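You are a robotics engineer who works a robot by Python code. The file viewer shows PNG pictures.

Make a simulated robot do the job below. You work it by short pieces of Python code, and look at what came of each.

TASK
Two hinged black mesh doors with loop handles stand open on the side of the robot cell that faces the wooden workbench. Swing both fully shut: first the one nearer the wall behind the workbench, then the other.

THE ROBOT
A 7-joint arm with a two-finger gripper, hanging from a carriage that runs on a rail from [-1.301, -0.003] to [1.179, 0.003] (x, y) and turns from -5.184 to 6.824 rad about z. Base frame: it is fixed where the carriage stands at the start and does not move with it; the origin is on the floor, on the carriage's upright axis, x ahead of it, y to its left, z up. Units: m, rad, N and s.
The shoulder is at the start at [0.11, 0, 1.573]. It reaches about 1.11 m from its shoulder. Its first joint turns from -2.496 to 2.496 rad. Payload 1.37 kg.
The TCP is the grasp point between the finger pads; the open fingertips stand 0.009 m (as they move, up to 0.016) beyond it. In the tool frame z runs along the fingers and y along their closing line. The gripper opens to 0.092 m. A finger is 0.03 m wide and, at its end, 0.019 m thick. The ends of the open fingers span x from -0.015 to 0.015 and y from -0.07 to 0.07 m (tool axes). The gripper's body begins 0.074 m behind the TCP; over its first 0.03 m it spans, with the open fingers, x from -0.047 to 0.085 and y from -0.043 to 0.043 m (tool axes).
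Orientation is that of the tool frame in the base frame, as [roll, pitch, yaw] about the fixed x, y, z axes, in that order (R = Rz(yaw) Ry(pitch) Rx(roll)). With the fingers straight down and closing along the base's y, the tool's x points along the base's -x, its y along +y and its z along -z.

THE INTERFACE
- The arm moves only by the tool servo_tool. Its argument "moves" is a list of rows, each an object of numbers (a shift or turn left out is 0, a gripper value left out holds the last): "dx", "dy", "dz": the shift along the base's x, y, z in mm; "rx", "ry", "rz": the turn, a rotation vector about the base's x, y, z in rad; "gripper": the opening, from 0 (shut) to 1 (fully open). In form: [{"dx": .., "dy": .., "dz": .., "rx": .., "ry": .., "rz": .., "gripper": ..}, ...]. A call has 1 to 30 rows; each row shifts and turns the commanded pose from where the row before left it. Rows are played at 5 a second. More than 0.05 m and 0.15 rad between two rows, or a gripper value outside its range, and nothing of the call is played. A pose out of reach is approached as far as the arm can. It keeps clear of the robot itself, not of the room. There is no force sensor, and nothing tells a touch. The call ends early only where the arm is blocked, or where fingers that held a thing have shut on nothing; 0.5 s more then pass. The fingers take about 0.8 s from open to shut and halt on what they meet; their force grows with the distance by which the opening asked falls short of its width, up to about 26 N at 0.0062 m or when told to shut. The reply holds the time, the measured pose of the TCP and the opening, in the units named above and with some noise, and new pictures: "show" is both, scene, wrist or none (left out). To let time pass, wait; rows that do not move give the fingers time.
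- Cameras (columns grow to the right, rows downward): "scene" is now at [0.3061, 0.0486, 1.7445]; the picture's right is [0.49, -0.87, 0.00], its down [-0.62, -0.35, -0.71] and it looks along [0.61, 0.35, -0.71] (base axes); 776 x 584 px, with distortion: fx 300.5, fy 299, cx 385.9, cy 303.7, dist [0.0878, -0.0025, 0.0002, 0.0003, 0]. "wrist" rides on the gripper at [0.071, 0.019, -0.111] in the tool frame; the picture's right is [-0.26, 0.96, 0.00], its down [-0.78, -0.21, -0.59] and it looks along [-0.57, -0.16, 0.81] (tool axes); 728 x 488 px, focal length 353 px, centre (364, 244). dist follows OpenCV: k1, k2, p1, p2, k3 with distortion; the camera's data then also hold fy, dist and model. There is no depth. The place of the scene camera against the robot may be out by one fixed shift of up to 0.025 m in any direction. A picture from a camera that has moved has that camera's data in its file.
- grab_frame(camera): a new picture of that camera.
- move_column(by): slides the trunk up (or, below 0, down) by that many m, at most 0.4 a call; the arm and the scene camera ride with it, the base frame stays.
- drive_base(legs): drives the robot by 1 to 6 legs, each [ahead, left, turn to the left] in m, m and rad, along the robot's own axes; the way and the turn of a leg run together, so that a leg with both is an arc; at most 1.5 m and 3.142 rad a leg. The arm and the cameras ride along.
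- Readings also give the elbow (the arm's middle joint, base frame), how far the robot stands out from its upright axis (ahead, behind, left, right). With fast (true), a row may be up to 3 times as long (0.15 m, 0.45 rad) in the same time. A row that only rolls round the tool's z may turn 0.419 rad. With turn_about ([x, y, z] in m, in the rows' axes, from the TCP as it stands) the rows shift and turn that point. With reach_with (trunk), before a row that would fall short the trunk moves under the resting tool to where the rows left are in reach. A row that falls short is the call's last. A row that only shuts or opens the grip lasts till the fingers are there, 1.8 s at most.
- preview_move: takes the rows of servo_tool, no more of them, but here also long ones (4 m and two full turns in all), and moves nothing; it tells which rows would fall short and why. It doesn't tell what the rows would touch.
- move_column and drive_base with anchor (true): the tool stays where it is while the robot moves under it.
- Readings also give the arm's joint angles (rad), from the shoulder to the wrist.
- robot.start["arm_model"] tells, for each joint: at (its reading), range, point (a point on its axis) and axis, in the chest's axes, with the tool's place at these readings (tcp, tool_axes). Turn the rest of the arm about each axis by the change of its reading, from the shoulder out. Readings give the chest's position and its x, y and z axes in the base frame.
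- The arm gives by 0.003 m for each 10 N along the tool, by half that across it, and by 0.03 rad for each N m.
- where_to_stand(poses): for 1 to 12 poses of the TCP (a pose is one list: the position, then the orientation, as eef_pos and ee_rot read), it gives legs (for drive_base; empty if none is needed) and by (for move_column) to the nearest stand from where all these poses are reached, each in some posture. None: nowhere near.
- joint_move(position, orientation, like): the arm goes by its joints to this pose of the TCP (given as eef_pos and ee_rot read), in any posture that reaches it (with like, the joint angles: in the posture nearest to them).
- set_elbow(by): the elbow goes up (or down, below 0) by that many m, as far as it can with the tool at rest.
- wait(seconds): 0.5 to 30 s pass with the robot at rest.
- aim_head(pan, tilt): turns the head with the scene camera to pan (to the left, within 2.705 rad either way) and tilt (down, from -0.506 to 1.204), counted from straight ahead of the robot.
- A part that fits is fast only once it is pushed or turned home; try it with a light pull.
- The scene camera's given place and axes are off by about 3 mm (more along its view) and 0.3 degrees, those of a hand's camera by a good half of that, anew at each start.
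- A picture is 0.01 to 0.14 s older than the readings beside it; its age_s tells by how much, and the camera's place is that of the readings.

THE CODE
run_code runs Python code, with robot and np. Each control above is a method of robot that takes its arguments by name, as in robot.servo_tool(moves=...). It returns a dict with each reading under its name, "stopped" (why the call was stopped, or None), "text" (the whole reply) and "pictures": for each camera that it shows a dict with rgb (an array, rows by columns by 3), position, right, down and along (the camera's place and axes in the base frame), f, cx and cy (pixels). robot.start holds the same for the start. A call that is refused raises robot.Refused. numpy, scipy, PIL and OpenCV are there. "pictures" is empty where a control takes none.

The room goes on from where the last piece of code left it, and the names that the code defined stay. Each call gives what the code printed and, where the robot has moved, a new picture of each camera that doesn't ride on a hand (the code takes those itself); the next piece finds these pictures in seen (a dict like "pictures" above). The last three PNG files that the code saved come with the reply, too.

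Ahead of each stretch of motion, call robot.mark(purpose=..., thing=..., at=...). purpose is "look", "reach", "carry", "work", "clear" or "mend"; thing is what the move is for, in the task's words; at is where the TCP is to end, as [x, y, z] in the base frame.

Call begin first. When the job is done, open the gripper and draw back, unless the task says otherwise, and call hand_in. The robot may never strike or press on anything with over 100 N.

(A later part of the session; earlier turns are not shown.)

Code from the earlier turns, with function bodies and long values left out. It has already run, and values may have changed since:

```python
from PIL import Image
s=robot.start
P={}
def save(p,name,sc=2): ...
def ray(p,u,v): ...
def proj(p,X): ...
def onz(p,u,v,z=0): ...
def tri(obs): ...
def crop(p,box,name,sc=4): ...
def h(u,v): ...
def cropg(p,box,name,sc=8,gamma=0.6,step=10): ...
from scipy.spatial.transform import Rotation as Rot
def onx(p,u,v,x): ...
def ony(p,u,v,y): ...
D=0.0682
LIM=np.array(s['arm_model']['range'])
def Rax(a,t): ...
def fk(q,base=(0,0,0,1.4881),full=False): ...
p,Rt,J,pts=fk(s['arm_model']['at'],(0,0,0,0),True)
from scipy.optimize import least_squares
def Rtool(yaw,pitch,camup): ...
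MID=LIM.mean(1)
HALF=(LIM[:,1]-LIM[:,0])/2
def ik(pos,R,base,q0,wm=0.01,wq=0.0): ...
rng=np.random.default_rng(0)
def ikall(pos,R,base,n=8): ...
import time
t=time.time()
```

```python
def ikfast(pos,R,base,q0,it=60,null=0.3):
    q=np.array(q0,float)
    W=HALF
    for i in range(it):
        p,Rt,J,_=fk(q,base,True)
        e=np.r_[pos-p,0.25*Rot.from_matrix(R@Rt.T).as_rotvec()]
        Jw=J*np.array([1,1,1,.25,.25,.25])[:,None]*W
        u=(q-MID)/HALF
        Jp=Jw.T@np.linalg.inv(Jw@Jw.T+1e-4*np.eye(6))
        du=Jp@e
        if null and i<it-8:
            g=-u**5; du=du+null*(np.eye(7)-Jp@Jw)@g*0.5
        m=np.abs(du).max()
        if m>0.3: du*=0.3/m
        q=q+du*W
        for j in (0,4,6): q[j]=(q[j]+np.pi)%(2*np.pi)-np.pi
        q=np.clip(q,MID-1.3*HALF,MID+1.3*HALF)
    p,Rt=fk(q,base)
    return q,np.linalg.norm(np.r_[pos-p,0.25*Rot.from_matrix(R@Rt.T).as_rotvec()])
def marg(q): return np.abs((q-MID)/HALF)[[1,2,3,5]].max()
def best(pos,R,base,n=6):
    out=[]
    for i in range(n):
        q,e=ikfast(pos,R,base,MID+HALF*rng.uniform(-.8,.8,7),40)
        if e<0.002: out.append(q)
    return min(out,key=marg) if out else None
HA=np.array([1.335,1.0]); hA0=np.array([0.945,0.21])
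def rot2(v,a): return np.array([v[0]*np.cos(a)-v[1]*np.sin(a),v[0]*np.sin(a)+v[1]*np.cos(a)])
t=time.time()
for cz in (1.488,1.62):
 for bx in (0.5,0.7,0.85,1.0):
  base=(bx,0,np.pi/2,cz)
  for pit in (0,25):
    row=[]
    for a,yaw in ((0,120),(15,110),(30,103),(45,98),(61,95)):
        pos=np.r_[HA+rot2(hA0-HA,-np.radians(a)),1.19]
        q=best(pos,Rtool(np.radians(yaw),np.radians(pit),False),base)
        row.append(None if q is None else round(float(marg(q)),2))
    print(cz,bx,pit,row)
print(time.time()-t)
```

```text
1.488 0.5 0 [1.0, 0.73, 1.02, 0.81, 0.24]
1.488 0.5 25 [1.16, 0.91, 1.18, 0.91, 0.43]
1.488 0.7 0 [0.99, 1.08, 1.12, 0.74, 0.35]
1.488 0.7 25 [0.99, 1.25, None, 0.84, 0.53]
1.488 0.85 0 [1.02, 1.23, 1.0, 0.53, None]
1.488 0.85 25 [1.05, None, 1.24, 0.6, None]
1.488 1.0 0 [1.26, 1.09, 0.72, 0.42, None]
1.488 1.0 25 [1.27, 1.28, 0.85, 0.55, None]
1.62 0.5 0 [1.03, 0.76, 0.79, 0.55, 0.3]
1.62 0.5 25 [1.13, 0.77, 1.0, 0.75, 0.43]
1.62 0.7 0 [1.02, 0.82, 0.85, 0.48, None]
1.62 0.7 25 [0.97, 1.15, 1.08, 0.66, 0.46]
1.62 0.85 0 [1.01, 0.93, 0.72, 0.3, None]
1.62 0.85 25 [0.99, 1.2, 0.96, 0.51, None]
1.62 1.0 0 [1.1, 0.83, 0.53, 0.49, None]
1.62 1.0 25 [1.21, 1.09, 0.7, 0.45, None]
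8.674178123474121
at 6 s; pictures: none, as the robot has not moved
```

```python
def track(poses,base,q0,null=0.3,it=12):
    q=np.array(q0);Q=[];E=[]
    for pos,R in poses:
        q,e=ikfast(pos,R,base,q,it,null);Q.append(q);E.append(e)
    return np.array(Q),np.array(E)
def arcA(y0,y1,pit,camup,z=1.17,n=21,tot=61):
    return [(np.r_[HA+rot2(hA0-HA,-np.radians(tot*f)),z],Rtool(np.radians(y0+(y1-y0)*f),np.radians(pit),camup)) for f in np.linspace(0,1,n)]
res=[]
t=time.time()
for cz in (1.56,1.64):
 for bx in (0.5,0.6,0.7,0.8):
  for pit in (-10,0,12):
   for y0,y1 in ((115,70),(115,90),(125,75)):
    base=(bx,0,np.pi/2,cz)
    ps=arcA(y0,y1,pit,False,n=13)
    seen_q=[]
    for k in range(5):
        q,e=ikfast(*ps[0],base,MID+HALF*rng.uniform(-.8,.8,7),40)
        if e>0.002 or marg(q)>1.1: continue
        if any(np.abs(q-o)[:4].max()<0.15 for o in seen_q): continue
        seen_q.append(q)
        Q,E=track(ps,base,q)
        if E.max()<0.003: res.append((max(marg(x) for x in Q),cz,bx,pit,y0,y1,Q))
res.sort(key=lambda r:r[0])
for r in res[:25]: print(round(r[0],2),r[1:6],np.round(r[6][0],2),np.round(r[6][6],2),np.round(r[6][-1],2))
print(time.time()-t)
```

```text
1.03 (1.64, 0.6, 12, 115, 90) [ 1.3   0.08  0.47  0.26 -0.97  0.7   1.34] [ 0.33 -0.19  0.15  0.59 -2.16  0.17  2.41] [ 0.01  0.33 -0.15  0.03 -2.35 -0.13  2.27]
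1.06 (1.56, 0.6, 0, 115, 90) [ 1.25  0.07  0.51  0.25  2.49 -0.72 -1.68] [ 0.39 -0.2   0.18  0.61  1.27 -0.13 -0.92] [-0.24  0.28 -0.01  0.13 -2.25 -0.11  2.26]
1.07 (1.56, 0.6, 0, 115, 90) [ 1.37  0.09  0.44  0.27 -0.76  0.73  1.52] [ 0.38 -0.2   0.25  0.61 -1.91  0.1   2.35] [-0.17  0.28 -0.05  0.13 -2.29 -0.11  2.25]
1.07 (1.56, 0.6, 12, 115, 90) [ 1.5   0.1   0.44  0.34  2.26 -0.7  -1.51] [ 0.52 -0.19  0.25  0.67  0.85 -0.23 -0.36] [-0.47  0.27  0.15  0.18 -0.66 -0.11  0.89]
1.08 (1.56, 0.6, 0, 115, 90) [ 1.49  0.1   0.38  0.29  2.28 -0.73 -1.57] [ 0.39 -0.2   0.18  0.61  1.27 -0.14 -0.93] [-0.24  0.28 -0.01  0.13 -2.25 -0.11  2.26]
1.1 (1.56, 0.5, -10, 115, 90) [-0.69 -0.35  0.3   0.03  1.05  0.72  1.01] [ 0.55 -0.14  0.34  0.52 -0.53  0.16  1.18] [ 0.19  0.3  -0.15  0.05  0.03  0.21 -0.22]
1.1 (1.64, 0.5, 0, 115, 90) [-0.93 -0.34  0.16  0.01 -2.19 -0.71 -2.26] [ 0.2  -0.18  0.5   0.47 -2.65 -0.12 -2.79] [-0.07  0.34 -0.   -0.04 -3.02 -0.23  3.04]
1.11 (1.56, 0.5, -10, 115, 90) [-0.81 -0.41  0.24  0.1   1.08  0.71  0.82] [ 0.54 -0.15  0.36  0.52 -0.47  0.16  1.14] [ 0.17  0.3  -0.14  0.06  0.03  0.21 -0.21]
1.11 (1.56, 0.6, 12, 115, 70) [ 1.5   0.1   0.44  0.34  2.26 -0.7  -1.51] [ 0.23 -0.21  0.24  0.68  0.1  -0.22  0.3 ] [-0.57  0.36  0.11  0.06 -1.43 -0.22  1.7 ]
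1.13 (1.56, 0.6, -10, 115, 90) [-0.06 -0.33  0.58  0.14  0.77  0.65  0.9 ] [ 0.24 -0.19  0.19  0.56 -0.75  0.09  1.1 ] [-0.06  0.36 -0.11 -0.04  0.3   0.29 -0.35]
1.16 (1.64, 0.5, 12, 125, 75) [-0.92 -0.38  0.23  0.02  0.76  0.7   0.85] [ 0.59 -0.15  0.38  0.56 -1.56  0.14  2.21] [-0.01  0.32 -0.11  0.04  1.13  0.18 -1.1 ]
1.18 (1.64, 0.5, 12, 115, 90) [-0.55 -0.34  0.4   0.03  0.69  0.64  0.96] [ 0.62 -0.14  0.37  0.55 -1.47  0.17  2.1 ] [ 0.15  0.28 -0.14  0.1  -2.43 -0.05  2.26]
1.21 (1.64, 0.6, 12, 115, 90) [ 0.04 -0.32  0.65  0.14  0.49  0.57  0.9 ] [ 0.33 -0.19  0.16  0.59 -2.16  0.17  2.43] [ 0.01  0.33 -0.15  0.03 -2.35 -0.13  2.27]
1.22 (1.56, 0.5, 0, 125, 75) [-0.83 -0.38  0.26  0.02 -2.19 -0.75 -2.15] [ 0.74 -0.15  0.3   0.58  1.78 -0.18 -1.18] [-0.08  0.28 -0.07  0.12 -2.06 -0.17  2.01]
1.23 (1.64, 0.5, 12, 115, 70) [-0.56 -0.35  0.4   0.04 -2.43 -0.64 -2.2 ] [ 0.54 -0.17  0.3   0.57  1.07 -0.12 -0.56] [-0.21  0.38 -0.02 -0.04 -2.05 -0.22  2.27]
1.24 (1.56, 0.6, 0, 125, 75) [-0.16 -0.35  0.61  0.11  0.7   0.68  0.96] [ 0.31 -0.2   0.22  0.61 -2.17  0.09  2.54] [-0.2   0.36 -0.1   0.01 -2.16 -0.26  2.21]
14.26536512374878
at 6 s; pictures: none, as the robot has not moved
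```

```python
res=[]
t=time.time()
for cz,z in ((1.488,1.13),(1.56,1.15),(1.64,1.15),(1.64,1.31)):
 for bx in (0.4,0.455,0.55):
  for pit in (-10,0):
   for y0,y1 in ((95,90),(105,85),(112,85)):
    base=(bx,0,np.pi/2,cz)
    ps=arcA(y0,y1,pit,False,z=z,n=13)
    q,e=ikfast(*ps[-1],base,[0,.3,0,.1,0,.1,0],40)
    Q,E=track(ps[::-1],base,q,it=20);Q=Q[::-1]
    if E.max()<0.003: res.append((max(marg(x) for x in Q),cz,z,bx,pit,y0,y1,Q))
res.sort(key=lambda r:r[0])
for r in res[:45]: print(round(r[0],2),r[1:7],np.round(r[7][0],2),np.round(r[7][6],2),np.round(r[7][-1],2))
print(time.time()-t)
```

```text
0.91 (1.56, 1.15, 0.55, 0, 95, 90) [ 1.59  0.07  0.35  0.32  2.26 -0.62 -1.58] [ 0.52 -0.21 -0.16  0.6   1.16 -0.27 -1.35] [-0.15  0.27 -0.01  0.12  0.59  0.1  -0.58]
0.91 (1.488, 1.13, 0.55, -10, 95, 90) [ 1.64  0.07  0.31  0.33  2.36 -0.62 -1.5 ] [ 0.45 -0.2  -0.03  0.59  1.51 -0.17 -1.45] [-0.17  0.28  0.    0.12  0.38  0.15 -0.37]
0.93 (1.56, 1.15, 0.55, -10, 95, 90) [ 1.37  0.05  0.41  0.25 -0.63  0.63  1.39] [ 0.17 -0.19  0.24  0.54  0.57  0.08 -0.18] [-0.16  0.35 -0.01 -0.04  0.21  0.29 -0.17]
0.95 (1.488, 1.13, 0.455, 0, 95, 90) [ 1.56  0.17  0.31  0.26  2.12 -0.65 -1.51] [ 0.85 -0.14  0.33  0.61  1.57 -0.16 -0.88] [ 0.    0.24 -0.    0.21 -0.   -0.    0.  ]
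0.96 (1.64, 1.31, 0.455, -10, 95, 90) [ 1.45  0.17  0.35  0.22 -0.8   0.65  1.59] [ 0.7  -0.14  0.51  0.58  0.21  0.06  0.69] [-0.    0.25 -0.    0.18  0.    0.09 -0.  ]
0.97 (1.64, 1.31, 0.55, -10, 95, 90) [ 1.68  0.08  0.31  0.36  2.38 -0.61 -1.42] [ 0.44 -0.2  -0.16  0.62  1.25 -0.24 -1.35] [-0.16  0.27 -0.    0.16  0.51  0.11 -0.52]
0.98 (1.56, 1.15, 0.455, 0, 95, 90) [ 1.43  0.17  0.35  0.19 -1.03  0.66  1.43] [ 0.55 -0.16  0.53  0.55  0.52  0.04  0.38] [-0.    0.26 -0.    0.14  0.    0.07 -0.  ]
0.98 (1.64, 1.31, 0.455, 0, 95, 90) [ 1.58  0.17  0.31  0.28  2.15 -0.64 -1.43] [ 0.93 -0.14  0.18  0.64  1.37 -0.26 -0.81] [ 0.    0.24 -0.    0.24 -0.   -0.04  0.  ]
0.98 (1.488, 1.13, 0.455, -10, 95, 90) [ 1.45  0.17  0.33  0.2  -0.86  0.67  1.51] [ 0.61 -0.15  0.44  0.56 -0.    0.08  0.78] [-0.    0.26 -0.    0.14  0.    0.13 -0.  ]
0.98 (1.64, 1.31, 0.4, 0, 95, 90) [ 1.58  0.24  0.26  0.21  1.97 -0.67 -1.53] [ 0.99 -0.09  0.35  0.6   1.69 -0.2  -0.86] [-0.09  0.24  0.13  0.23  0.89 -0.04 -0.69]
0.99 (1.488, 1.13, 0.4, 0, 95, 90) [ 1.59  0.24  0.24  0.18  1.91 -0.68 -1.62] [ 1.02 -0.1   0.14  0.58  1.51 -0.31 -1.03] [ 0.14  0.25 -0.03  0.21  1.53 -0.03 -1.58]
1.0 (1.488, 1.13, 0.55, 0, 105, 85) [ 1.55  0.11  0.36  0.31  2.3  -0.68 -1.47] [ 0.5  -0.2  -0.16  0.64  1.01 -0.31 -1.12] [ 0.26  0.27 -0.29  0.13  0.79  0.12 -1.17]
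1.0 (1.64, 1.31, 0.55, -10, 105, 85) [ 1.58  0.12  0.32  0.3   2.38 -0.68 -1.44] [ 0.47 -0.19  0.36  0.62  1.74 -0.   -1.15] [-0.21  0.27  0.    0.15  0.76  0.14 -0.76]
1.01 (1.64, 1.31, 0.4, -10, 95, 90) [ 1.55  0.24  0.25  0.16 -1.07  0.69  1.51] [ 0.8  -0.1   0.42  0.55 -0.63  0.13  1.49] [ 0.08  0.26  0.01  0.18 -0.33  0.1   0.34]
1.01 (1.56, 1.15, 0.4, 0, 95, 90) [ 1.55  0.26  0.25  0.12 -1.34  0.69  1.31] [ 0.68 -0.12  0.46  0.52 -0.65  0.11  1.48] [ 0.08  0.26  0.01  0.14 -0.4   0.08  0.4 ]
1.02 (1.56, 1.15, 0.55, 0, 105, 85) [ 1.49  0.11  0.36  0.27  2.22 -0.69 -1.64] [ 0.32 -0.2   0.44  0.59  2.1   0.05 -1.41] [-0.2   0.28 -0.    0.11  0.84  0.13 -0.8 ]
1.02 (1.488, 1.13, 0.55, 0, 95, 90) [ 1.66  0.08  0.35  0.37  2.3  -0.61 -1.42] [ 0.41 -0.21 -0.18  0.65  0.93 -0.28 -1.09] [ 0.22  0.26 -0.25  0.16  0.76  0.06 -1.1 ]
1.02 (1.56, 1.15, 0.455, -10, 95, 90) [ 1.49  0.19  0.28  0.15 -1.04  0.7   1.34] [ 0.5  -0.15  0.33  0.5  -0.24  0.13  0.84] [-0.    0.31 -0.    0.03  0.    0.24 -0.  ]
1.02 (1.488, 1.13, 0.55, -10, 105, 85) [ 1.55  0.11  0.32  0.27  2.34 -0.7  -1.53] [ 0.52 -0.19 -0.01  0.59  1.54 -0.2  -1.44] [-0.23  0.29  0.01  0.11  0.61  0.18 -0.58]
1.02 (1.488, 1.13, 0.4, -10, 95, 90) [ 1.59  0.25  0.22  0.13 -1.17  0.7   1.41] [ 0.76 -0.11  0.37  0.53 -0.66  0.15  1.41] [ 0.1   0.27 -0.    0.14 -0.24  0.14  0.24]
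1.04 (1.56, 1.15, 0.4, -10, 95, 90) [ 1.73  0.29  0.13  0.05 -1.46  0.71  1.15] [ 0.69 -0.11  0.29  0.48 -0.64  0.2   1.23] [ 0.1   0.32  0.    0.01 -0.14  0.25  0.12]
1.05 (1.64, 1.31, 0.55, 0, 105, 85) [ 1.59  0.12  0.36  0.33  2.33 -0.67 -1.38] [ 0.54 -0.2   0.    0.67  0.98 -0.26 -0.81] [-0.12  0.26 -0.06  0.21 -1.45 -0.1   1.35]
1.06 (1.64, 1.31, 0.55, 0, 112, 85) [ 1.53  0.15  0.36  0.29  2.3  -0.72 -1.42] [ 0.65 -0.19  0.02  0.66  1.13 -0.29 -0.87] [-0.12  0.26 -0.06  0.21 -1.45 -0.1   1.35]
1.06 (1.64, 1.31, 0.455, 0, 105, 85) [ 1.57  0.23  0.28  0.22  2.03 -0.72 -1.5 ] [ 0.97 -0.14 -0.02  0.63  1.26 -0.39 -0.98] [ 0.17  0.24 -0.15  0.23 -1.09 -0.04  0.87]
1.07 (1.64, 1.31, 0.55, 0, 95, 90) [ 1.7   0.08  0.35  0.39  2.32 -0.6  -1.33] [ 0.42 -0.2  -0.08  0.67  0.84 -0.26 -0.82] [ 0.    0.25 -0.12  0.22 -1.29 -0.05  1.12]
1.07 (1.488, 1.13, 0.455, 0, 105, 85) [ 1.57  0.23  0.27  0.2   1.96 -0.73 -1.6 ] [ 0.88 -0.13  0.32  0.6   1.65 -0.19 -0.96] [-0.05  0.25  0.01  0.21 -1.52 -0.04  1.53]
1.07 (1.488, 1.13, 0.55, 0, 112, 85) [ 1.5   0.14  0.36  0.27  2.25 -0.73 -1.51] [ 0.61 -0.2  -0.15  0.64  1.09 -0.35 -1.15] [ 0.26  0.27 -0.29  0.13  0.79  0.12 -1.17]
1.08 (1.488, 1.13, 0.4, -10, 105, 85) [ 1.89  0.37  0.02 -0.01 -1.7   0.74  1.1 ] [ 0.71 -0.11  0.44  0.51 -0.36  0.15  1.22] [ 0.04  0.27  0.01  0.14  0.1   0.13 -0.08]
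1.08 (1.64, 1.31, 0.455, -10, 105, 85) [ 1.64  0.23  0.21  0.18  2.04 -0.74 -1.56] [ 0.91 -0.13  0.06  0.58  1.63 -0.3  -1.25] [-0.04  0.26 -0.    0.18  0.45  0.1  -0.46]
1.08 (1.64, 1.31, 0.55, -10, 112, 85) [ 1.54  0.15  0.31  0.26  2.34 -0.74 -1.45] [ 0.55 -0.18  0.28  0.61  1.83 -0.09 -1.29] [-0.21  0.27  0.    0.15  0.76  0.14 -0.76]
1.09 (1.488, 1.13, 0.4, 0, 105, 85) [ 1.72  0.31  0.14  0.11  1.61 -0.74 -1.78] [ 1.03 -0.09  0.14  0.57  1.57 -0.33 -1.05] [ 0.39  0.25 -0.22  0.18  0.12  0.02 -0.43]
1.09 (1.64, 1.31, 0.4, 0, 105, 85) [ 1.69  0.31  0.16  0.14  1.71 -0.74 -1.66] [ 1.06 -0.08  0.16  0.6   1.54 -0.33 -0.93] [ 0.13  0.24 -0.06  0.24 -0.29 -0.03  0.2 ]
1.09 (1.56, 1.15, 0.455, 0, 105, 85) [ 1.6   0.24  0.23  0.15  1.78 -0.74 -1.79] [ 1.   -0.15 -0.05  0.56  1.37 -0.39 -1.31] [-0.04  0.26 -0.    0.14  0.54  0.08 -0.53]
1.1 (1.56, 1.15, 0.55, 0, 112, 85) [ 1.45  0.15  0.35  0.23  2.13 -0.75 -1.68] [ 0.43 -0.19  0.37  0.58  1.74 -0.03 -1.13] [-0.2   0.28 -0.    0.11  0.84  0.13 -0.8 ]
1.1 (1.64, 1.31, 0.4, -10, 105, 85) [ 1.77  0.32  0.1   0.08 -1.45  0.75  1.37] [ 0.77 -0.1   0.48  0.54 -0.36  0.13  1.31] [ 0.05  0.26  0.    0.18  0.13  0.09 -0.13]
1.1 (1.488, 1.13, 0.455, -10, 105, 85) [ 1.59  0.24  0.23  0.15 -1.15  0.75  1.46] [ 0.6  -0.15  0.49  0.55  0.19  0.1   0.68] [-0.06  0.27  0.01  0.14  0.33  0.14 -0.32]
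1.1 (1.488, 1.13, 0.55, -10, 112, 85) [ 1.52  0.15  0.31  0.24  2.27 -0.75 -1.54] [ 0.63 -0.19 -0.05  0.59  1.53 -0.28 -1.44] [-0.23  0.29  0.01  0.11  0.61  0.18 -0.58]
1.12 (1.56, 1.15, 0.455, -10, 105, 85) [ 1.71  0.27  0.15  0.09 -1.44  0.76  1.23] [ 0.46 -0.15  0.39  0.49  0.01  0.14  0.69] [-0.05  0.31  0.    0.02  0.19  0.24 -0.16]
1.12 (1.64, 1.31, 0.4, 0, 112, 85) [ 1.85  0.37  0.04  0.06  1.42 -0.76 -1.85] [ 1.07 -0.07  0.17  0.58  1.62 -0.35 -0.97] [ 0.13  0.24 -0.06  0.24 -0.29 -0.03  0.2 ]
1.14 (1.64, 1.31, 0.455, 0, 112, 85) [ 1.62  0.27  0.22  0.18  1.86 -0.77 -1.57] [ 1.01 -0.12  0.    0.62  1.35 -0.41 -0.98] [ 0.17  0.24 -0.15  0.23 -1.09 -0.04  0.87]
1.14 (1.56, 1.15, 0.455, 0, 112, 85) [ 1.7   0.29  0.14  0.11  1.52 -0.78 -1.91] [ 1.02 -0.13 -0.01  0.55  1.45 -0.4  -1.3 ] [-0.04  0.26 -0.    0.14  0.54  0.08 -0.53]
1.14 (1.488, 1.13, 0.455, 0, 112, 85) [ 1.64  0.27  0.2   0.16  1.77 -0.78 -1.68] [ 0.9  -0.12  0.33  0.59  1.78 -0.21 -1.04] [-0.05  0.25  0.01  0.21 -1.52 -0.04  1.53]
1.15 (1.64, 1.31, 0.455, -10, 112, 85) [ 1.73  0.27  0.13  0.14  1.84 -0.78 -1.63] [ 0.92 -0.12  0.13  0.57  1.76 -0.29 -1.26] [-0.04  0.26 -0.    0.18  0.45  0.1  -0.46]
1.16 (1.488, 1.13, 0.455, -10, 112, 85) [ 1.74  0.29  0.12  0.11 -1.42  0.79  1.38] [ 0.62 -0.13  0.48  0.54 -0.09  0.13  0.97] [-0.06  0.27  0.01  0.14  0.33  0.14 -0.32]
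9.703896284103394
at 6 s; pictures: none, as the robot has not moved
```

```python
def pushpose(H,side,ang,yaw,z,pit=0,r=0.865,gap=0.0,tip=0.014,hw=0.019):
    # side=+1 door A (hinge at +x), -1 door B ; ang opening angle ; outer face passes through H
    d=np.array([-side*np.cos(ang),-np.sin(ang)]); n=np.array([side*np.sin(ang),-np.cos(ang)])
    c=H+r*d+gap*n
    a=np.array([np.cos(yaw),np.sin(yaw)]); l=np.array([-np.sin(yaw),np.cos(yaw)])*side
    return np.r_[c-tip*a-hw*l,z],Rtool(yaw,pit,False)
HAo=np.array([1.34,0.985])
for bx,cz,z,pit in ((0.455,1.66,1.295,0),(0.455,1.66,1.295,-8),(0.455,1.44,1.02,0)):
    base=(bx,0,np.pi/2,cz);print(bx,cz,z,pit)
    for a in (61,50,40,30,20,10,0):
        row=[]
        for yaw in (50,60,70,80,90,100,110):
            q=best(*pushpose(HAo,1,np.radians(a),np.radians(yaw),z,np.radians(pit)),base,5)
            row.append(None if q is None else round(float(marg(q)),2))
        print(a,row)
def pose6(pos,R): return [*map(float,pos),*map(float,Rot.from_matrix(R).as_euler('xyz'))]
ps=[pose6(*pushpose(HAo,1,np.radians(a),np.radians(88),1.295)) for a in (61,50,40,30,20,10,0)]
print(robot.where_to_stand(poses=ps))
```

```text
0.455 1.66 1.295 0
61 [0.75, 0.65, 0.63, 0.74, 0.87, 0.89, 1.11]
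50 [0.98, 0.91, 0.83, 0.73, 0.66, 0.75, 0.91]
40 [1.03, 1.02, 0.98, 0.92, 0.85, 0.77, 0.65]
30 [0.9, 0.94, 0.95, 0.94, 0.88, 0.82, 0.73]
20 [0.66, 0.7, 0.75, 0.77, 0.76, 0.71, 0.62]
10 [0.42, 0.53, 0.45, 0.48, 0.49, 0.43, 0.37]
0 [None, 0.41, 0.32, 0.29, 0.29, 0.33, 0.42]
0.455 1.66 1.295 -8
61 [0.63, 0.56, 0.7, 0.76, 0.9, 0.91, 1.01]
50 [0.89, 0.83, 0.74, 0.65, 0.65, 0.82, 0.92]
40 [0.94, 0.93, 0.89, 0.83, 0.76, 0.68, 0.64]
30 [0.82, 0.85, 0.87, 0.85, 0.8, 0.75, 0.65]
20 [0.6, 0.62, 0.66, 0.68, 0.66, 0.63, 0.55]
10 [0.44, 0.31, 0.62, 0.38, 0.39, 0.35, 0.29]
0 [None, None, 0.37, 0.32, 0.33, 0.37, None]
0.455 1.44 1.02 0
61 [0.63, 0.59, 0.62, 1.03, 0.9, 1.03, 0.99]
50 [0.84, 0.79, 0.71, 0.7, 0.68, 0.77, 0.92]
40 [0.91, 0.89, 0.85, 0.8, 0.76, 0.64, 0.64]
30 [0.77, 0.82, 0.84, 0.81, 0.76, 0.72, 0.61]
20 [0.54, 0.58, 0.63, 0.65, 0.67, 0.6, 0.53]
10 [0.44, 0.44, 0.36, 0.48, 0.36, 0.33, 0.36]
0 [None, None, 0.4, 0.34, 0.35, 0.41, None]
solution.py:74: UserWarning: Gimbal lock detected. Setting third angle to zero since it is not possible to uniquely determine all angles.
{'stopped': None, 'text': 'legs: [[0.1476, 0.0004, 0.0], [0.0, 0.0, 0.262]]\nby: -0.1', 'legs': [[0.1476, 0.0004, 0.0], [0.0, 0.0, 0.262]], 'by': -0.1, 'pictures': {}}
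at 6 s; pictures: scene
```

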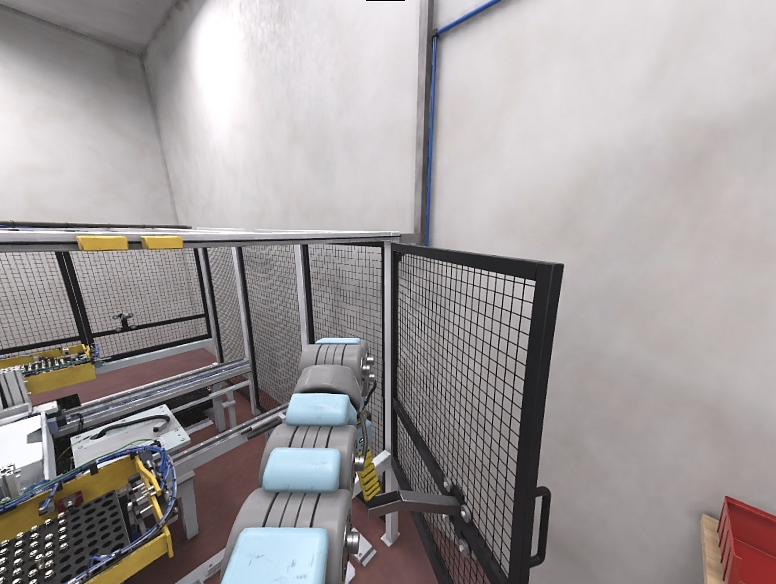

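```python
robot.mark(purpose="reach",thing="the mesh door nearer the wall",at=[0.96,0.2,1.30])
r=robot.move_column(by=0.165,anchor=True)
print(r['text'])
def state(r):
    b=r['robot x, y, heading'];c=r['chest position'];ax=r['chest axes'][0]
    return np.array(r['eef_pos']),Rot.from_euler('xyz',r['ee_rot']).as_matrix(),np.array(r['joint angles']),(c[0],c[1],np.arctan2(ax[1],ax[0]),c[2])
def rows_from(p0,R0,poses,grip=None):
    rows=[]
    for i,(p,R) in enumerate(poses):
        d=(p-p0)*1000;w=Rot.from_matrix(R@R0.T).as_rotvec()
        row=dict(dx=float(d[0]),dy=float(d[1]),dz=float(d[2]),rx=float(w[0]),ry=float(w[1]),rz=float(w[2]))
        if grip is not None: row['gripper']=float(grip[i])
        rows.append(row);p0,R0=p,R
    return rows
def rowmax(rows): return max(np.linalg.norm([x['dx'],x['dy'],x['dz']]) for x in rows),max(np.linalg.norm([x['rx'],x['ry'],x['rz']]) for x in rows)
p0,R0,q0,base=state(r)
print(fk(q0,base)[0]-p0)
for tgt,yaw in (([0.60,0.08,1.30],50),([0.58,0.08,1.30],60),([0.56,0.08,1.30],65)):
    q1,e=ikfast(np.array(tgt),Rtool(np.radians(yaw),0,False),base,[0,.1,.2,.3,1.8,-.5,-1.4],60)
    b2=(0.455,0,np.pi/2,base[3])
    q2,e2=ikfast(np.array(tgt)+[0.455,0,0],Rtool(np.radians(yaw),0,False),b2,q1+[1.57,0,0,0,0,0,0],60)
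    print(tgt,yaw,q1,e,marg(q1),q2,e2,marg(q2))
```

```text
time: 8.5
eef_pos: [0.6355, 0.4798, 1.329]
ee_rot: [-3.139, 0.0, -3.141]
width: 0.0918
joint angles: [-1.0, 0.494, 0.182, 0.117, 0.033, -0.653, 0.651]
elbow: [0.4568, 0.3444, 1.5674]
trunk travel left (down, up): [-0.57, 0.011]
robot x, y, heading: [0.0005, 0.0011, -0.005]
stands out: [0.706, 0.14, 0.552, 0.107]
chest position: [0.0007, -0.0004, 1.6517]
chest axes: [[1.0, 0.0, 0.0], [0.0, 1.0, 0.0], [0.0, 0.0, 1.0]]
head pan, tilt: [0.752, 0.25]
[ 0.0027 -0.0009  0.0012]
[0.6, 0.08, 1.3] 50 [ 0.3187 -0.0143  0.1952  0.5115  1.7541 -0.35   -1.1114] 6.694509098874766e-17 0.7150535359476851 [ 1.8103  0.1187  0.2694  0.3461  2.01   -0.4055 -1.3631] 3.6093567767417964e-16 0.5956710387707149
[0.58, 0.08, 1.3] 60 [ 0.3509  0.01    0.2084  0.484   1.8984 -0.4216 -1.19  ] 2.28956664696515e-16 0.6566357975842565 [ 1.7955  0.1464  0.2907  0.3029  2.0825 -0.4896 -1.4376] 4.746879862964892e-16 0.7193413179377506
[0.56, 0.08, 1.3] 65 [ 0.3645  0.0145  0.2269  0.4766  1.9774 -0.4528 -1.2193] 1.37504516504383e-16 0.6652666254359656 [ 1.7946  0.1519  0.3043  0.2909  2.1158 -0.5294 -1.4584] 2.2916394561207026e-16 0.7777076800360551
at 9 s; pictures: scene
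```

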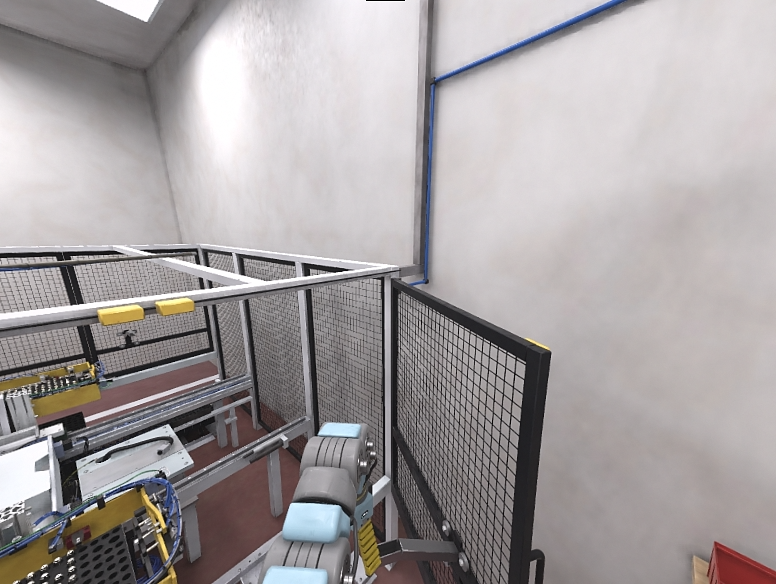

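```python
P['s4']=seen['scene']
from scipy.spatial.transform import Slerp
def ease(n,a=0.25):
    t=(np.arange(n)+0.5)/n; v=np.minimum(1,np.minimum(t,1-t)/a); return np.cumsum(v)/v.sum()
def line(p0,R0,p1,R1,n,a=0.25):
    sl=Slerp([0,1],Rot.from_matrix([R0,R1])); return [(p0+(p1-p0)*f,sl(min(f,1)).as_matrix()) for f in ease(n,a)]
p1=np.array([0.56,0.08,1.305]);R1=Rtool(np.radians(65),0,False)
ps=line(p0,R0,p1,R1,17)
Q,E=track(ps,base,q0,null=0.05)
for q,e,(p,_) in zip(Q,E,ps):
    pts=fk(q,base,True)[3]
    print(np.round(q,2),round(e,4),round(marg(q),2),np.round(p,3),np.round(pts[12],2))
rows=rows_from(p0,R0,ps,grip=np.clip(np.linspace(1,-0.3,17),0,1));print(rowmax(rows))
print(robot.preview_move(moves=rows)['text'])
```

```text
[-1.06  0.48  0.23  0.14  0.06 -0.66  0.63] 0.0 0.98 [0.635 0.476 1.329] [0.6  0.45 1.59]
[-1.14  0.44  0.3   0.19  0.16 -0.68  0.6 ] 0.0 1.01 [0.633 0.465 1.328] [0.58 0.43 1.59]
[-1.21  0.38  0.4   0.25  0.36 -0.7   0.62] 0.0 1.03 [0.629 0.447 1.327] [0.57 0.4  1.58]
[-1.17  0.31  0.48  0.33  0.67 -0.7   0.71] 0.0 1.03 [0.624 0.421 1.325] [0.54 0.35 1.57]
[-1.03  0.25  0.52  0.41  0.94 -0.67  0.82] 0.0 0.99 [0.618 0.39  1.324] [0.52 0.3  1.56]
[-0.84  0.21  0.54  0.48  1.08 -0.63  0.86] 0.0 0.92 [0.613 0.358 1.322] [0.5  0.24 1.54]
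[-0.65  0.17  0.53  0.54  1.13 -0.58  0.85] 0.0 0.85 [0.607 0.327 1.32 ] [0.48 0.19 1.52]
[-0.46  0.14  0.52  0.59  1.14 -0.52  0.78] 0.0 0.88 [0.601 0.296 1.318] [0.46 0.14 1.5 ]
[-0.28  0.1   0.49  0.62  1.14 -0.46  0.65] 0.0 0.94 [0.595 0.264 1.316] [0.45 0.09 1.47]
[-0.12  0.06  0.47  0.63  1.17 -0.4   0.43] 0.0 0.96 [0.589 0.233 1.314] [0.43 0.04 1.44]
[ 0.01  0.03  0.45  0.62  1.29 -0.35  0.13] 0.0 0.95 [0.583 0.202 1.312] [ 0.42 -0.    1.41]
[ 0.11  0.01  0.43  0.6   1.52 -0.31 -0.25] 0.0 0.9 [0.577 0.17  1.31 ] [ 0.42 -0.05  1.38]
[ 0.18 -0.    0.41  0.56  1.81 -0.31 -0.67] 0.0 0.82 [0.571 0.139 1.309] [ 0.41 -0.09  1.35]
[ 0.22 -0.    0.39  0.52  2.02 -0.33 -0.98] 0.0 0.74 [0.566 0.113 1.307] [ 0.42 -0.12  1.33]
[ 0.23  0.    0.38  0.49  2.14 -0.36 -1.17] 0.0 0.68 [0.563 0.095 1.306] [ 0.42 -0.14  1.31]
[ 0.24  0.01  0.36  0.48  2.2  -0.39 -1.27] 0.0 0.64 [0.561 0.084 1.305] [ 0.42 -0.16  1.3 ]
[ 0.25  0.01  0.36  0.47  2.21 -0.4  -1.29] 0.0 0.63 [0.56  0.08  1.305] [ 0.42 -0.16  1.3 ]
(np.float64(31.929733893621002), np.float64(0.14607486756220958))
every row is in reach
at 9 s; pictures: scene
```

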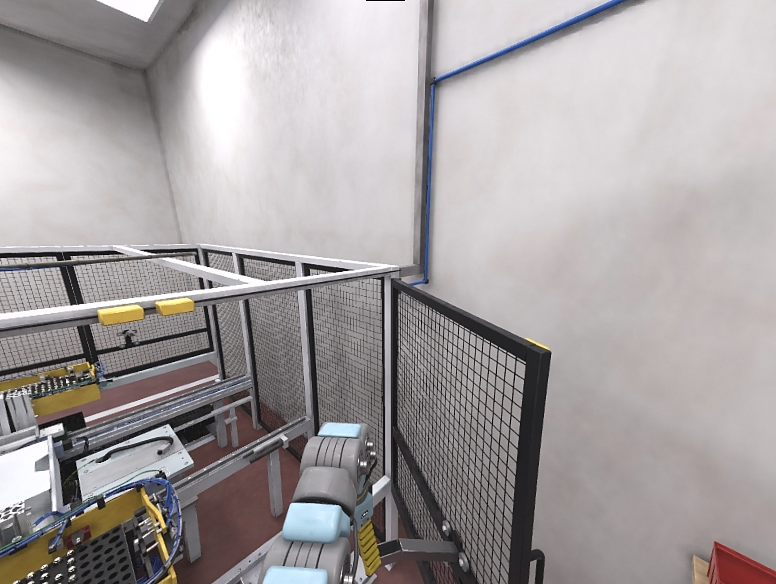

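```python
q1,e=ikfast(p1,R1,base,[0.3,0,.25,.47,2,-.45,-1.2],60)
def jpath(q0,q1,base,p0,R0,n):
    pm,Rm=fk(q0,base);dp=p0-pm;dw=Rot.from_matrix(R0@Rm.T).as_rotvec();out=[]
    for f in ease(n):
        p,R=fk(q0+(q1-q0)*f,base);out.append((p+dp*(1-f),Rot.from_rotvec(dw*(1-f)).as_matrix()@R))
    return out
ps=jpath(q0,q1,base,p0,R0,20)
for p,R in ps: print(np.round(p,3),np.round(R[:,2],2),round(np.hypot(p[0]-0.88,p[1]-0.24),3))
print(rowmax(rows_from(p0,R0,ps)))
ps=line(p0,R0,p1,R1,18)
ps=[(p+np.sin(np.pi*f)*np.array([0.055,0.04,0.0]),R) for (p,R),f in zip(ps,ease(18))]
Q,E=track(ps,base,q0,null=0.05)
for q,e,(p,_) in zip(Q,E,ps):
    pts=fk(q,base,True)[3]
    print(np.round(q,2),round(e,4),round(marg(q),2),np.round(p,3),np.round(pts[12],2))
rows=rows_from(p0,R0,ps,grip=np.clip(np.linspace(1,-0.3,18),0,1));print(rowmax(rows))
print(robot.preview_move(moves=rows)['text'])
```

```text
[0.639 0.478 1.326] [-0.    0.01 -1.  ] 0.339
[0.648 0.471 1.318] [-0.    0.04 -1.  ] 0.327
[0.664 0.459 1.305] [-0.01  0.09 -1.  ] 0.308
[0.683 0.441 1.288] [-0.01  0.15 -0.99] 0.281
[0.705 0.415 1.269] [-0.    0.24 -0.97] 0.247
[0.724 0.384 1.25 ] [ 0.01  0.33 -0.94] 0.212
[0.738 0.351 1.236] [ 0.04  0.42 -0.91] 0.18
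[0.745 0.317 1.224] [ 0.06  0.51 -0.86] 0.155
[0.746 0.284 1.217] [ 0.09  0.59 -0.8 ] 0.141
[0.741 0.251 1.212] [ 0.13  0.66 -0.74] 0.139
[0.73  0.219 1.212] [ 0.17  0.73 -0.67] 0.152
[0.713 0.191 1.215] [ 0.2   0.78 -0.59] 0.174
[0.692 0.164 1.223] [ 0.24  0.83 -0.5 ] 0.203
[0.667 0.141 1.234] [ 0.28  0.87 -0.4 ] 0.235
[0.638 0.12  1.25 ] [ 0.32  0.9  -0.29] 0.27
[0.611 0.104 1.267] [ 0.36  0.91 -0.19] 0.301
[0.589 0.093 1.282] [ 0.39  0.91 -0.11] 0.326
[0.573 0.086 1.295] [ 0.41  0.91 -0.05] 0.344
[0.563 0.081 1.302] [ 0.42  0.91 -0.01] 0.354
[0.56  0.08  1.305] [0.42 0.91 0.  ] 0.358
(np.float64(40.8746095074238), np.float64(0.14681797928725795))
[-1.05  0.48  0.22  0.13  0.05 -0.66  0.63] 0.0 0.97 [0.636 0.478 1.329] [0.6  0.45 1.6 ]
[-1.11  0.46  0.27  0.17  0.11 -0.67  0.6 ] 0.0 0.98 [0.639 0.471 1.328] [0.59 0.44 1.59]
[-1.17  0.42  0.34  0.21  0.22 -0.68  0.57] 0.0 1.0 [0.643 0.459 1.327] [0.58 0.42 1.59]
[-1.19  0.37  0.41  0.27  0.42 -0.68  0.58] 0.0 1.0 [0.648 0.443 1.326] [0.57 0.38 1.58]
[-1.13  0.31  0.47  0.33  0.66 -0.66  0.63] 0.0 0.97 [0.653 0.422 1.324] [0.56 0.34 1.56]
[-1.02  0.26  0.49  0.39  0.83 -0.63  0.67] 0.0 0.93 [0.657 0.399 1.322] [0.54 0.29 1.55]
[-0.88  0.22  0.5   0.44  0.94 -0.59  0.68] 0.0 0.86 [0.658 0.375 1.321] [0.53 0.25 1.53]
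[-0.73  0.18  0.5   0.48  0.99 -0.54  0.65] 0.0 0.79 [0.657 0.348 1.319] [0.52 0.2  1.51]
[-0.58  0.15  0.48  0.52  1.03 -0.49  0.59] 0.0 0.77 [0.653 0.32  1.317] [0.51 0.16 1.48]
[-0.43  0.11  0.47  0.55  1.06 -0.43  0.47] 0.0 0.79 [0.646 0.289 1.315] [0.49 0.11 1.46]
[-0.28  0.08  0.45  0.56  1.13 -0.38  0.29] 0.0 0.83 [0.636 0.257 1.313] [0.48 0.06 1.43]
[-0.14  0.05  0.43  0.57  1.28 -0.33  0.03] 0.0 0.83 [0.623 0.222 1.312] [0.46 0.01 1.4 ]
[-0.01  0.03  0.41  0.56  1.52 -0.3  -0.33] 0.0 0.81 [0.608 0.186 1.31 ] [ 0.45 -0.03  1.37]
[ 0.1   0.01  0.39  0.53  1.81 -0.3  -0.73] 0.0 0.76 [0.592 0.148 1.308] [ 0.44 -0.08  1.35]
[ 0.17  0.01  0.38  0.51  2.02 -0.33 -1.01] 0.0 0.71 [0.578 0.119 1.307] [ 0.43 -0.12  1.33]
[ 0.22  0.01  0.37  0.49  2.13 -0.37 -1.18] 0.0 0.67 [0.568 0.097 1.306] [ 0.42 -0.14  1.31]
[ 0.24  0.01  0.36  0.47  2.19 -0.39 -1.26] 0.0 0.64 [0.562 0.084 1.305] [ 0.42 -0.15  1.3 ]
[ 0.25  0.01  0.35  0.47  2.2  -0.4  -1.29] 0.0 0.63 [0.56  0.08  1.305] [ 0.42 -0.16  1.3 ]
(np.float64(41.01574911435276), np.float64(0.13755265976325703))
every row is in reach
at 9 s; pictures: scene
```

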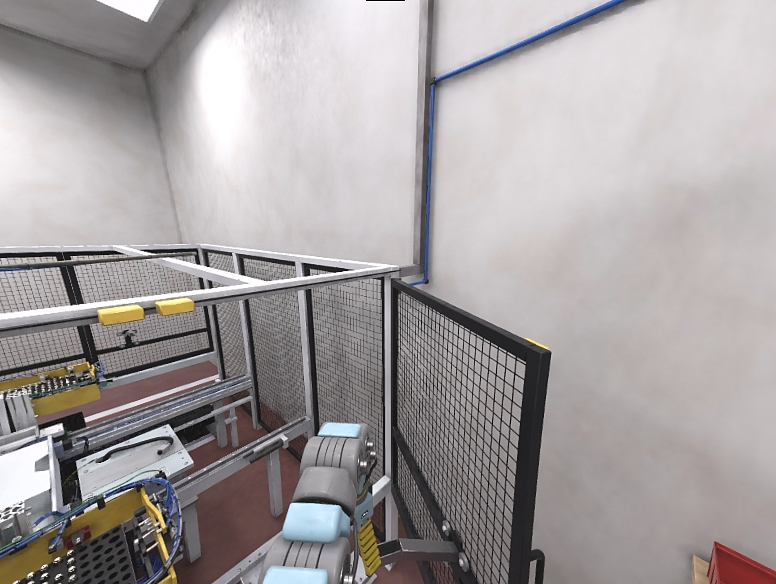

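```python
ps=line(p0,R0,p1,R1,18)
ps=[(p+np.sin(np.pi*f)*np.array([0.06,0.035,-0.035]),R) for (p,R),f in zip(ps,ease(18))]
rows=rows_from(p0,R0,ps,grip=np.clip(np.linspace(1,-0.3,18),0,1));print(rowmax(rows))
pv=robot.preview_move(moves=rows)['text'];print(pv)
if pv.startswith('every'):
    r=robot.servo_tool(moves=rows,show='both');print(r['text'],r['stopped'])
    P['s5']=r['pictures']['scene'];P['w5']=r['pictures']['wrist'];save(P['w5'],'w5');r5=r
```

```text
(np.float64(40.82410770435081), np.float64(0.13755265976325703))
every row is in reach
time: 12.9
eef_pos: [0.5603, 0.0804, 1.3074]
ee_rot: [0.508, 1.564, 1.645]
width: 0.0
joint angles: [0.407, 0.017, 0.178, 0.48, 1.902, -0.475, -1.185]
elbow: [0.2417, -0.1379, 1.2241]
joints allow a turn about the tool's z of: [4.538, -1.745]
trunk travel left (down, up): [-0.57, 0.011]
robot x, y, heading: [0.0005, 0.0011, -0.005]
stands out: [0.581, 0.14, 0.131, 0.229]
chest position: [0.0001, 0.0012, 1.6542]
chest axes: [[1.0, 0.0, 0.0], [0.0, 1.0, 0.0], [0.0, 0.0, 1.0]]
head pan, tilt: [0.752, 0.25] None
at 13 s; pictures: scene, w5.png
```

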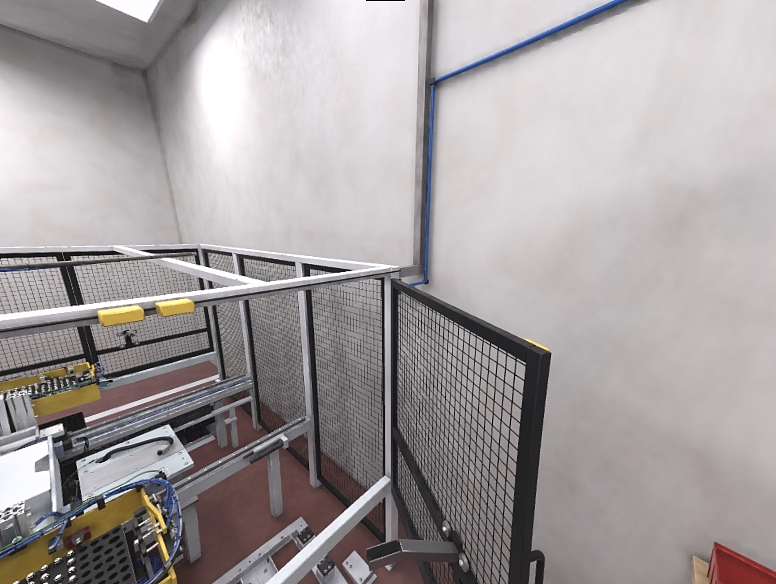

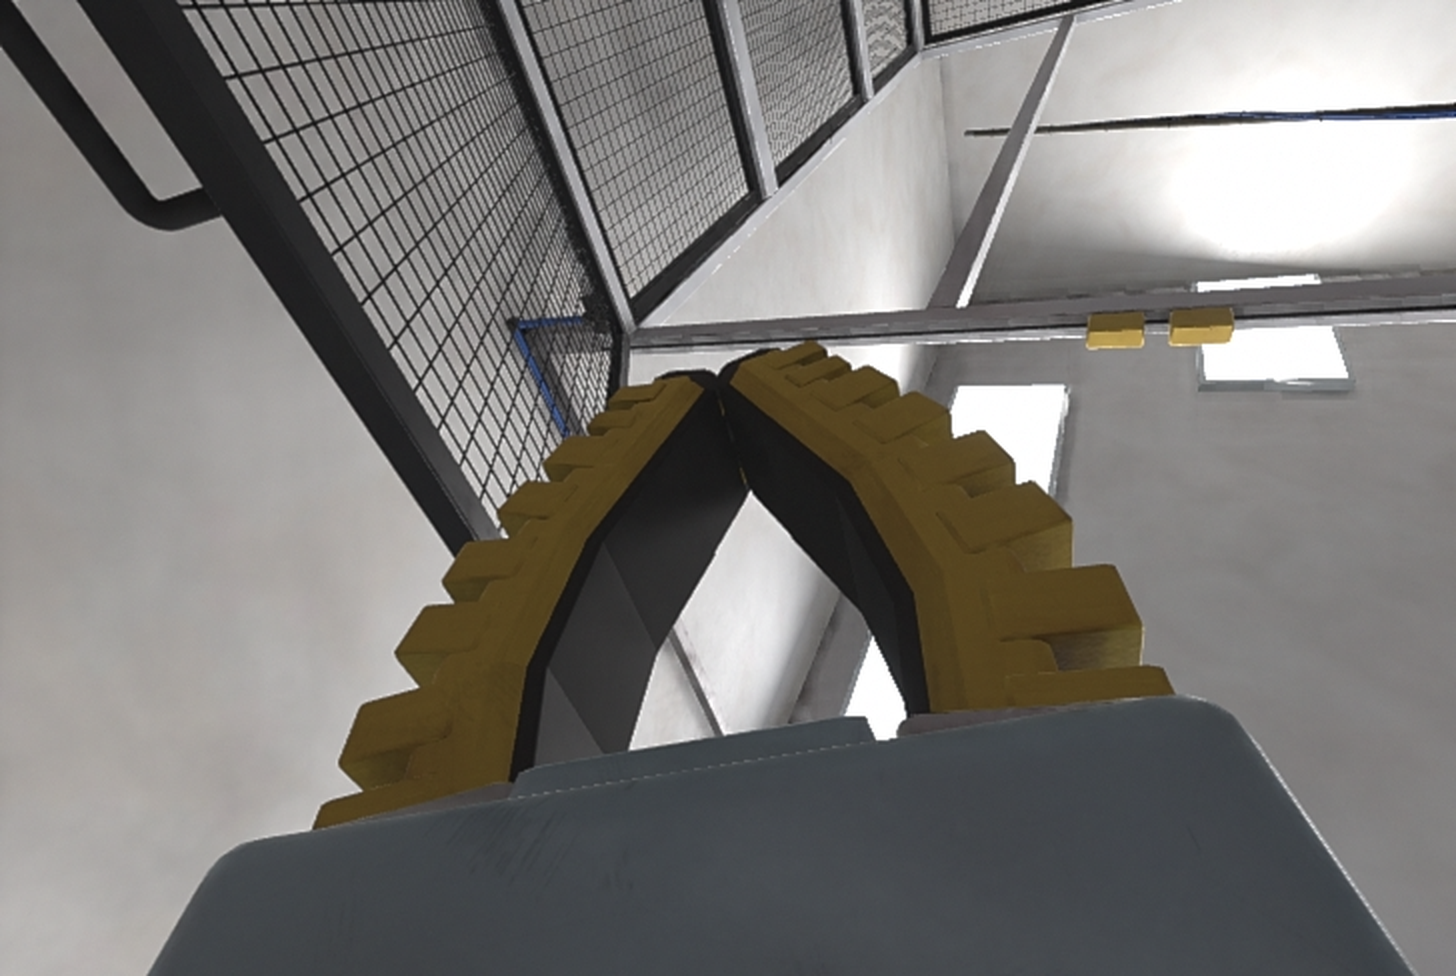

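```python
print('handle top corner',tri([(P['s0'],449.5,266.5),(P['s3'],545,491),(P['w5'],*h(155,211))]))
print('yellow A',tri([(P['s3'],*h(326,486)),(P['s5'],175,306.5),(P['w5'],*h(1115,331)),(P['s1'],*h(1368,260))]))
print('yellow B',tri([(P['s3'],*h(209,487)),(P['s5'],122,314.5),(P['w5'],*h(1201,327)),(P['s1'],*h(1241,267))]))
print('A top free outer',tri([(P['s3'],563.3,263.8),(P['s5'],551,351)]))
print('A top hinge inner',tri([(P['s3'],390.5,242.3),(P['s5'],391,278),(P['w5'],*h(621,332))]))
# closed finger outline in tool frame (camera-side face, x=0.015)
pT,RT,_,_=state(r5)
for uv in ((720,374),(660,378),(610,398),(590,425),(546,465),(500,512),(442,578),(396,652),(340,760),(815,342),(850,366),(897,385),(950,412),(1015,463),(1072,520),(1142,625)):
    o,d=ray(P['w5'],*h(*uv));o=RT.T@(o-pT);d=RT.T@d;print(uv,o+d*(0.015-o[0])/d[0])
```

```text
handle top corner (array([0.9383, 0.2089, 1.2528]), [0.0045, 0.0019, 0.0062])
yellow A (array([0.503 , 0.9929, 1.7656]), [0.0059, 0.0039, 0.0076, 0.0009])
yellow B (array([0.4049, 0.9924, 1.7657]), [0.0051, 0.0021, 0.0062, 0.0022])
A top free outer (array([0.9149, 0.224 , 1.7384]), [0.0005, 0.0005])
A top hinge inner (array([1.3636, 1.0323, 1.7366]), [0.0063, 0.0039, 0.0098])
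(720, 374) [0.015  0.0025 0.0072]
(660, 378) [ 0.015  -0.0094  0.0117]
(610, 398) [ 0.015  -0.0191  0.0084]
(590, 425) [ 0.015  -0.0217 -0.0003]
(546, 465) [ 0.015  -0.0279 -0.0107]
(500, 512) [ 0.015  -0.0332 -0.0218]
(442, 578) [ 0.015  -0.0384 -0.0353]
(396, 652) [ 0.015  -0.0401 -0.0486]
(340, 760) [ 0.015  -0.0405 -0.0639]
(815, 342) [0.015  0.0205 0.0106]
(850, 366) [ 0.015   0.0252 -0.0017]
(897, 385) [ 0.015   0.0312 -0.0114]
(950, 412) [ 0.015   0.0366 -0.0222]
(1015, 463) [ 0.015   0.041  -0.0368]
(1072, 520) [ 0.015   0.0432 -0.0489]
(1142, 625) [ 0.015   0.0435 -0.0644]
at 13 s; pictures: none, as the robot has not moved
```

```python
r=robot.drive_base(legs=[[0.455,0.003,0.0]]);print(r['text'],r['stopped'])
P['s6']=r['pictures']['scene']
g=robot.grab_frame(camera='wrist');P['w6']=g['pictures']['wrist'];save(P['w6'],'w6');save(P['s6'],'s6');r6=r
```

```text
time: 15.5
eef_pos: [1.0125, 0.0809, 1.3066]
ee_rot: [0.372, 1.563, 1.508]
width: 0.0
joint angles: [0.407, 0.017, 0.178, 0.48, 1.901, -0.475, -1.185]
elbow: [0.694, -0.1338, 1.223]
trunk travel left (down, up): [-0.57, 0.011]
robot x, y, heading: [0.4535, 0.0028, 0.002]
stands out: [0.582, 0.14, 0.131, 0.229]
chest position: [0.4512, -0.0001, 1.6525]
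chest axes: [[1.0, 0.0, 0.0004], [0.0, 1.0, 0.0], [-0.0004, 0.0, 1.0]]
head pan, tilt: [0.752, 0.25] None
at 15 s; pictures: scene, w6.png, s6.png
```

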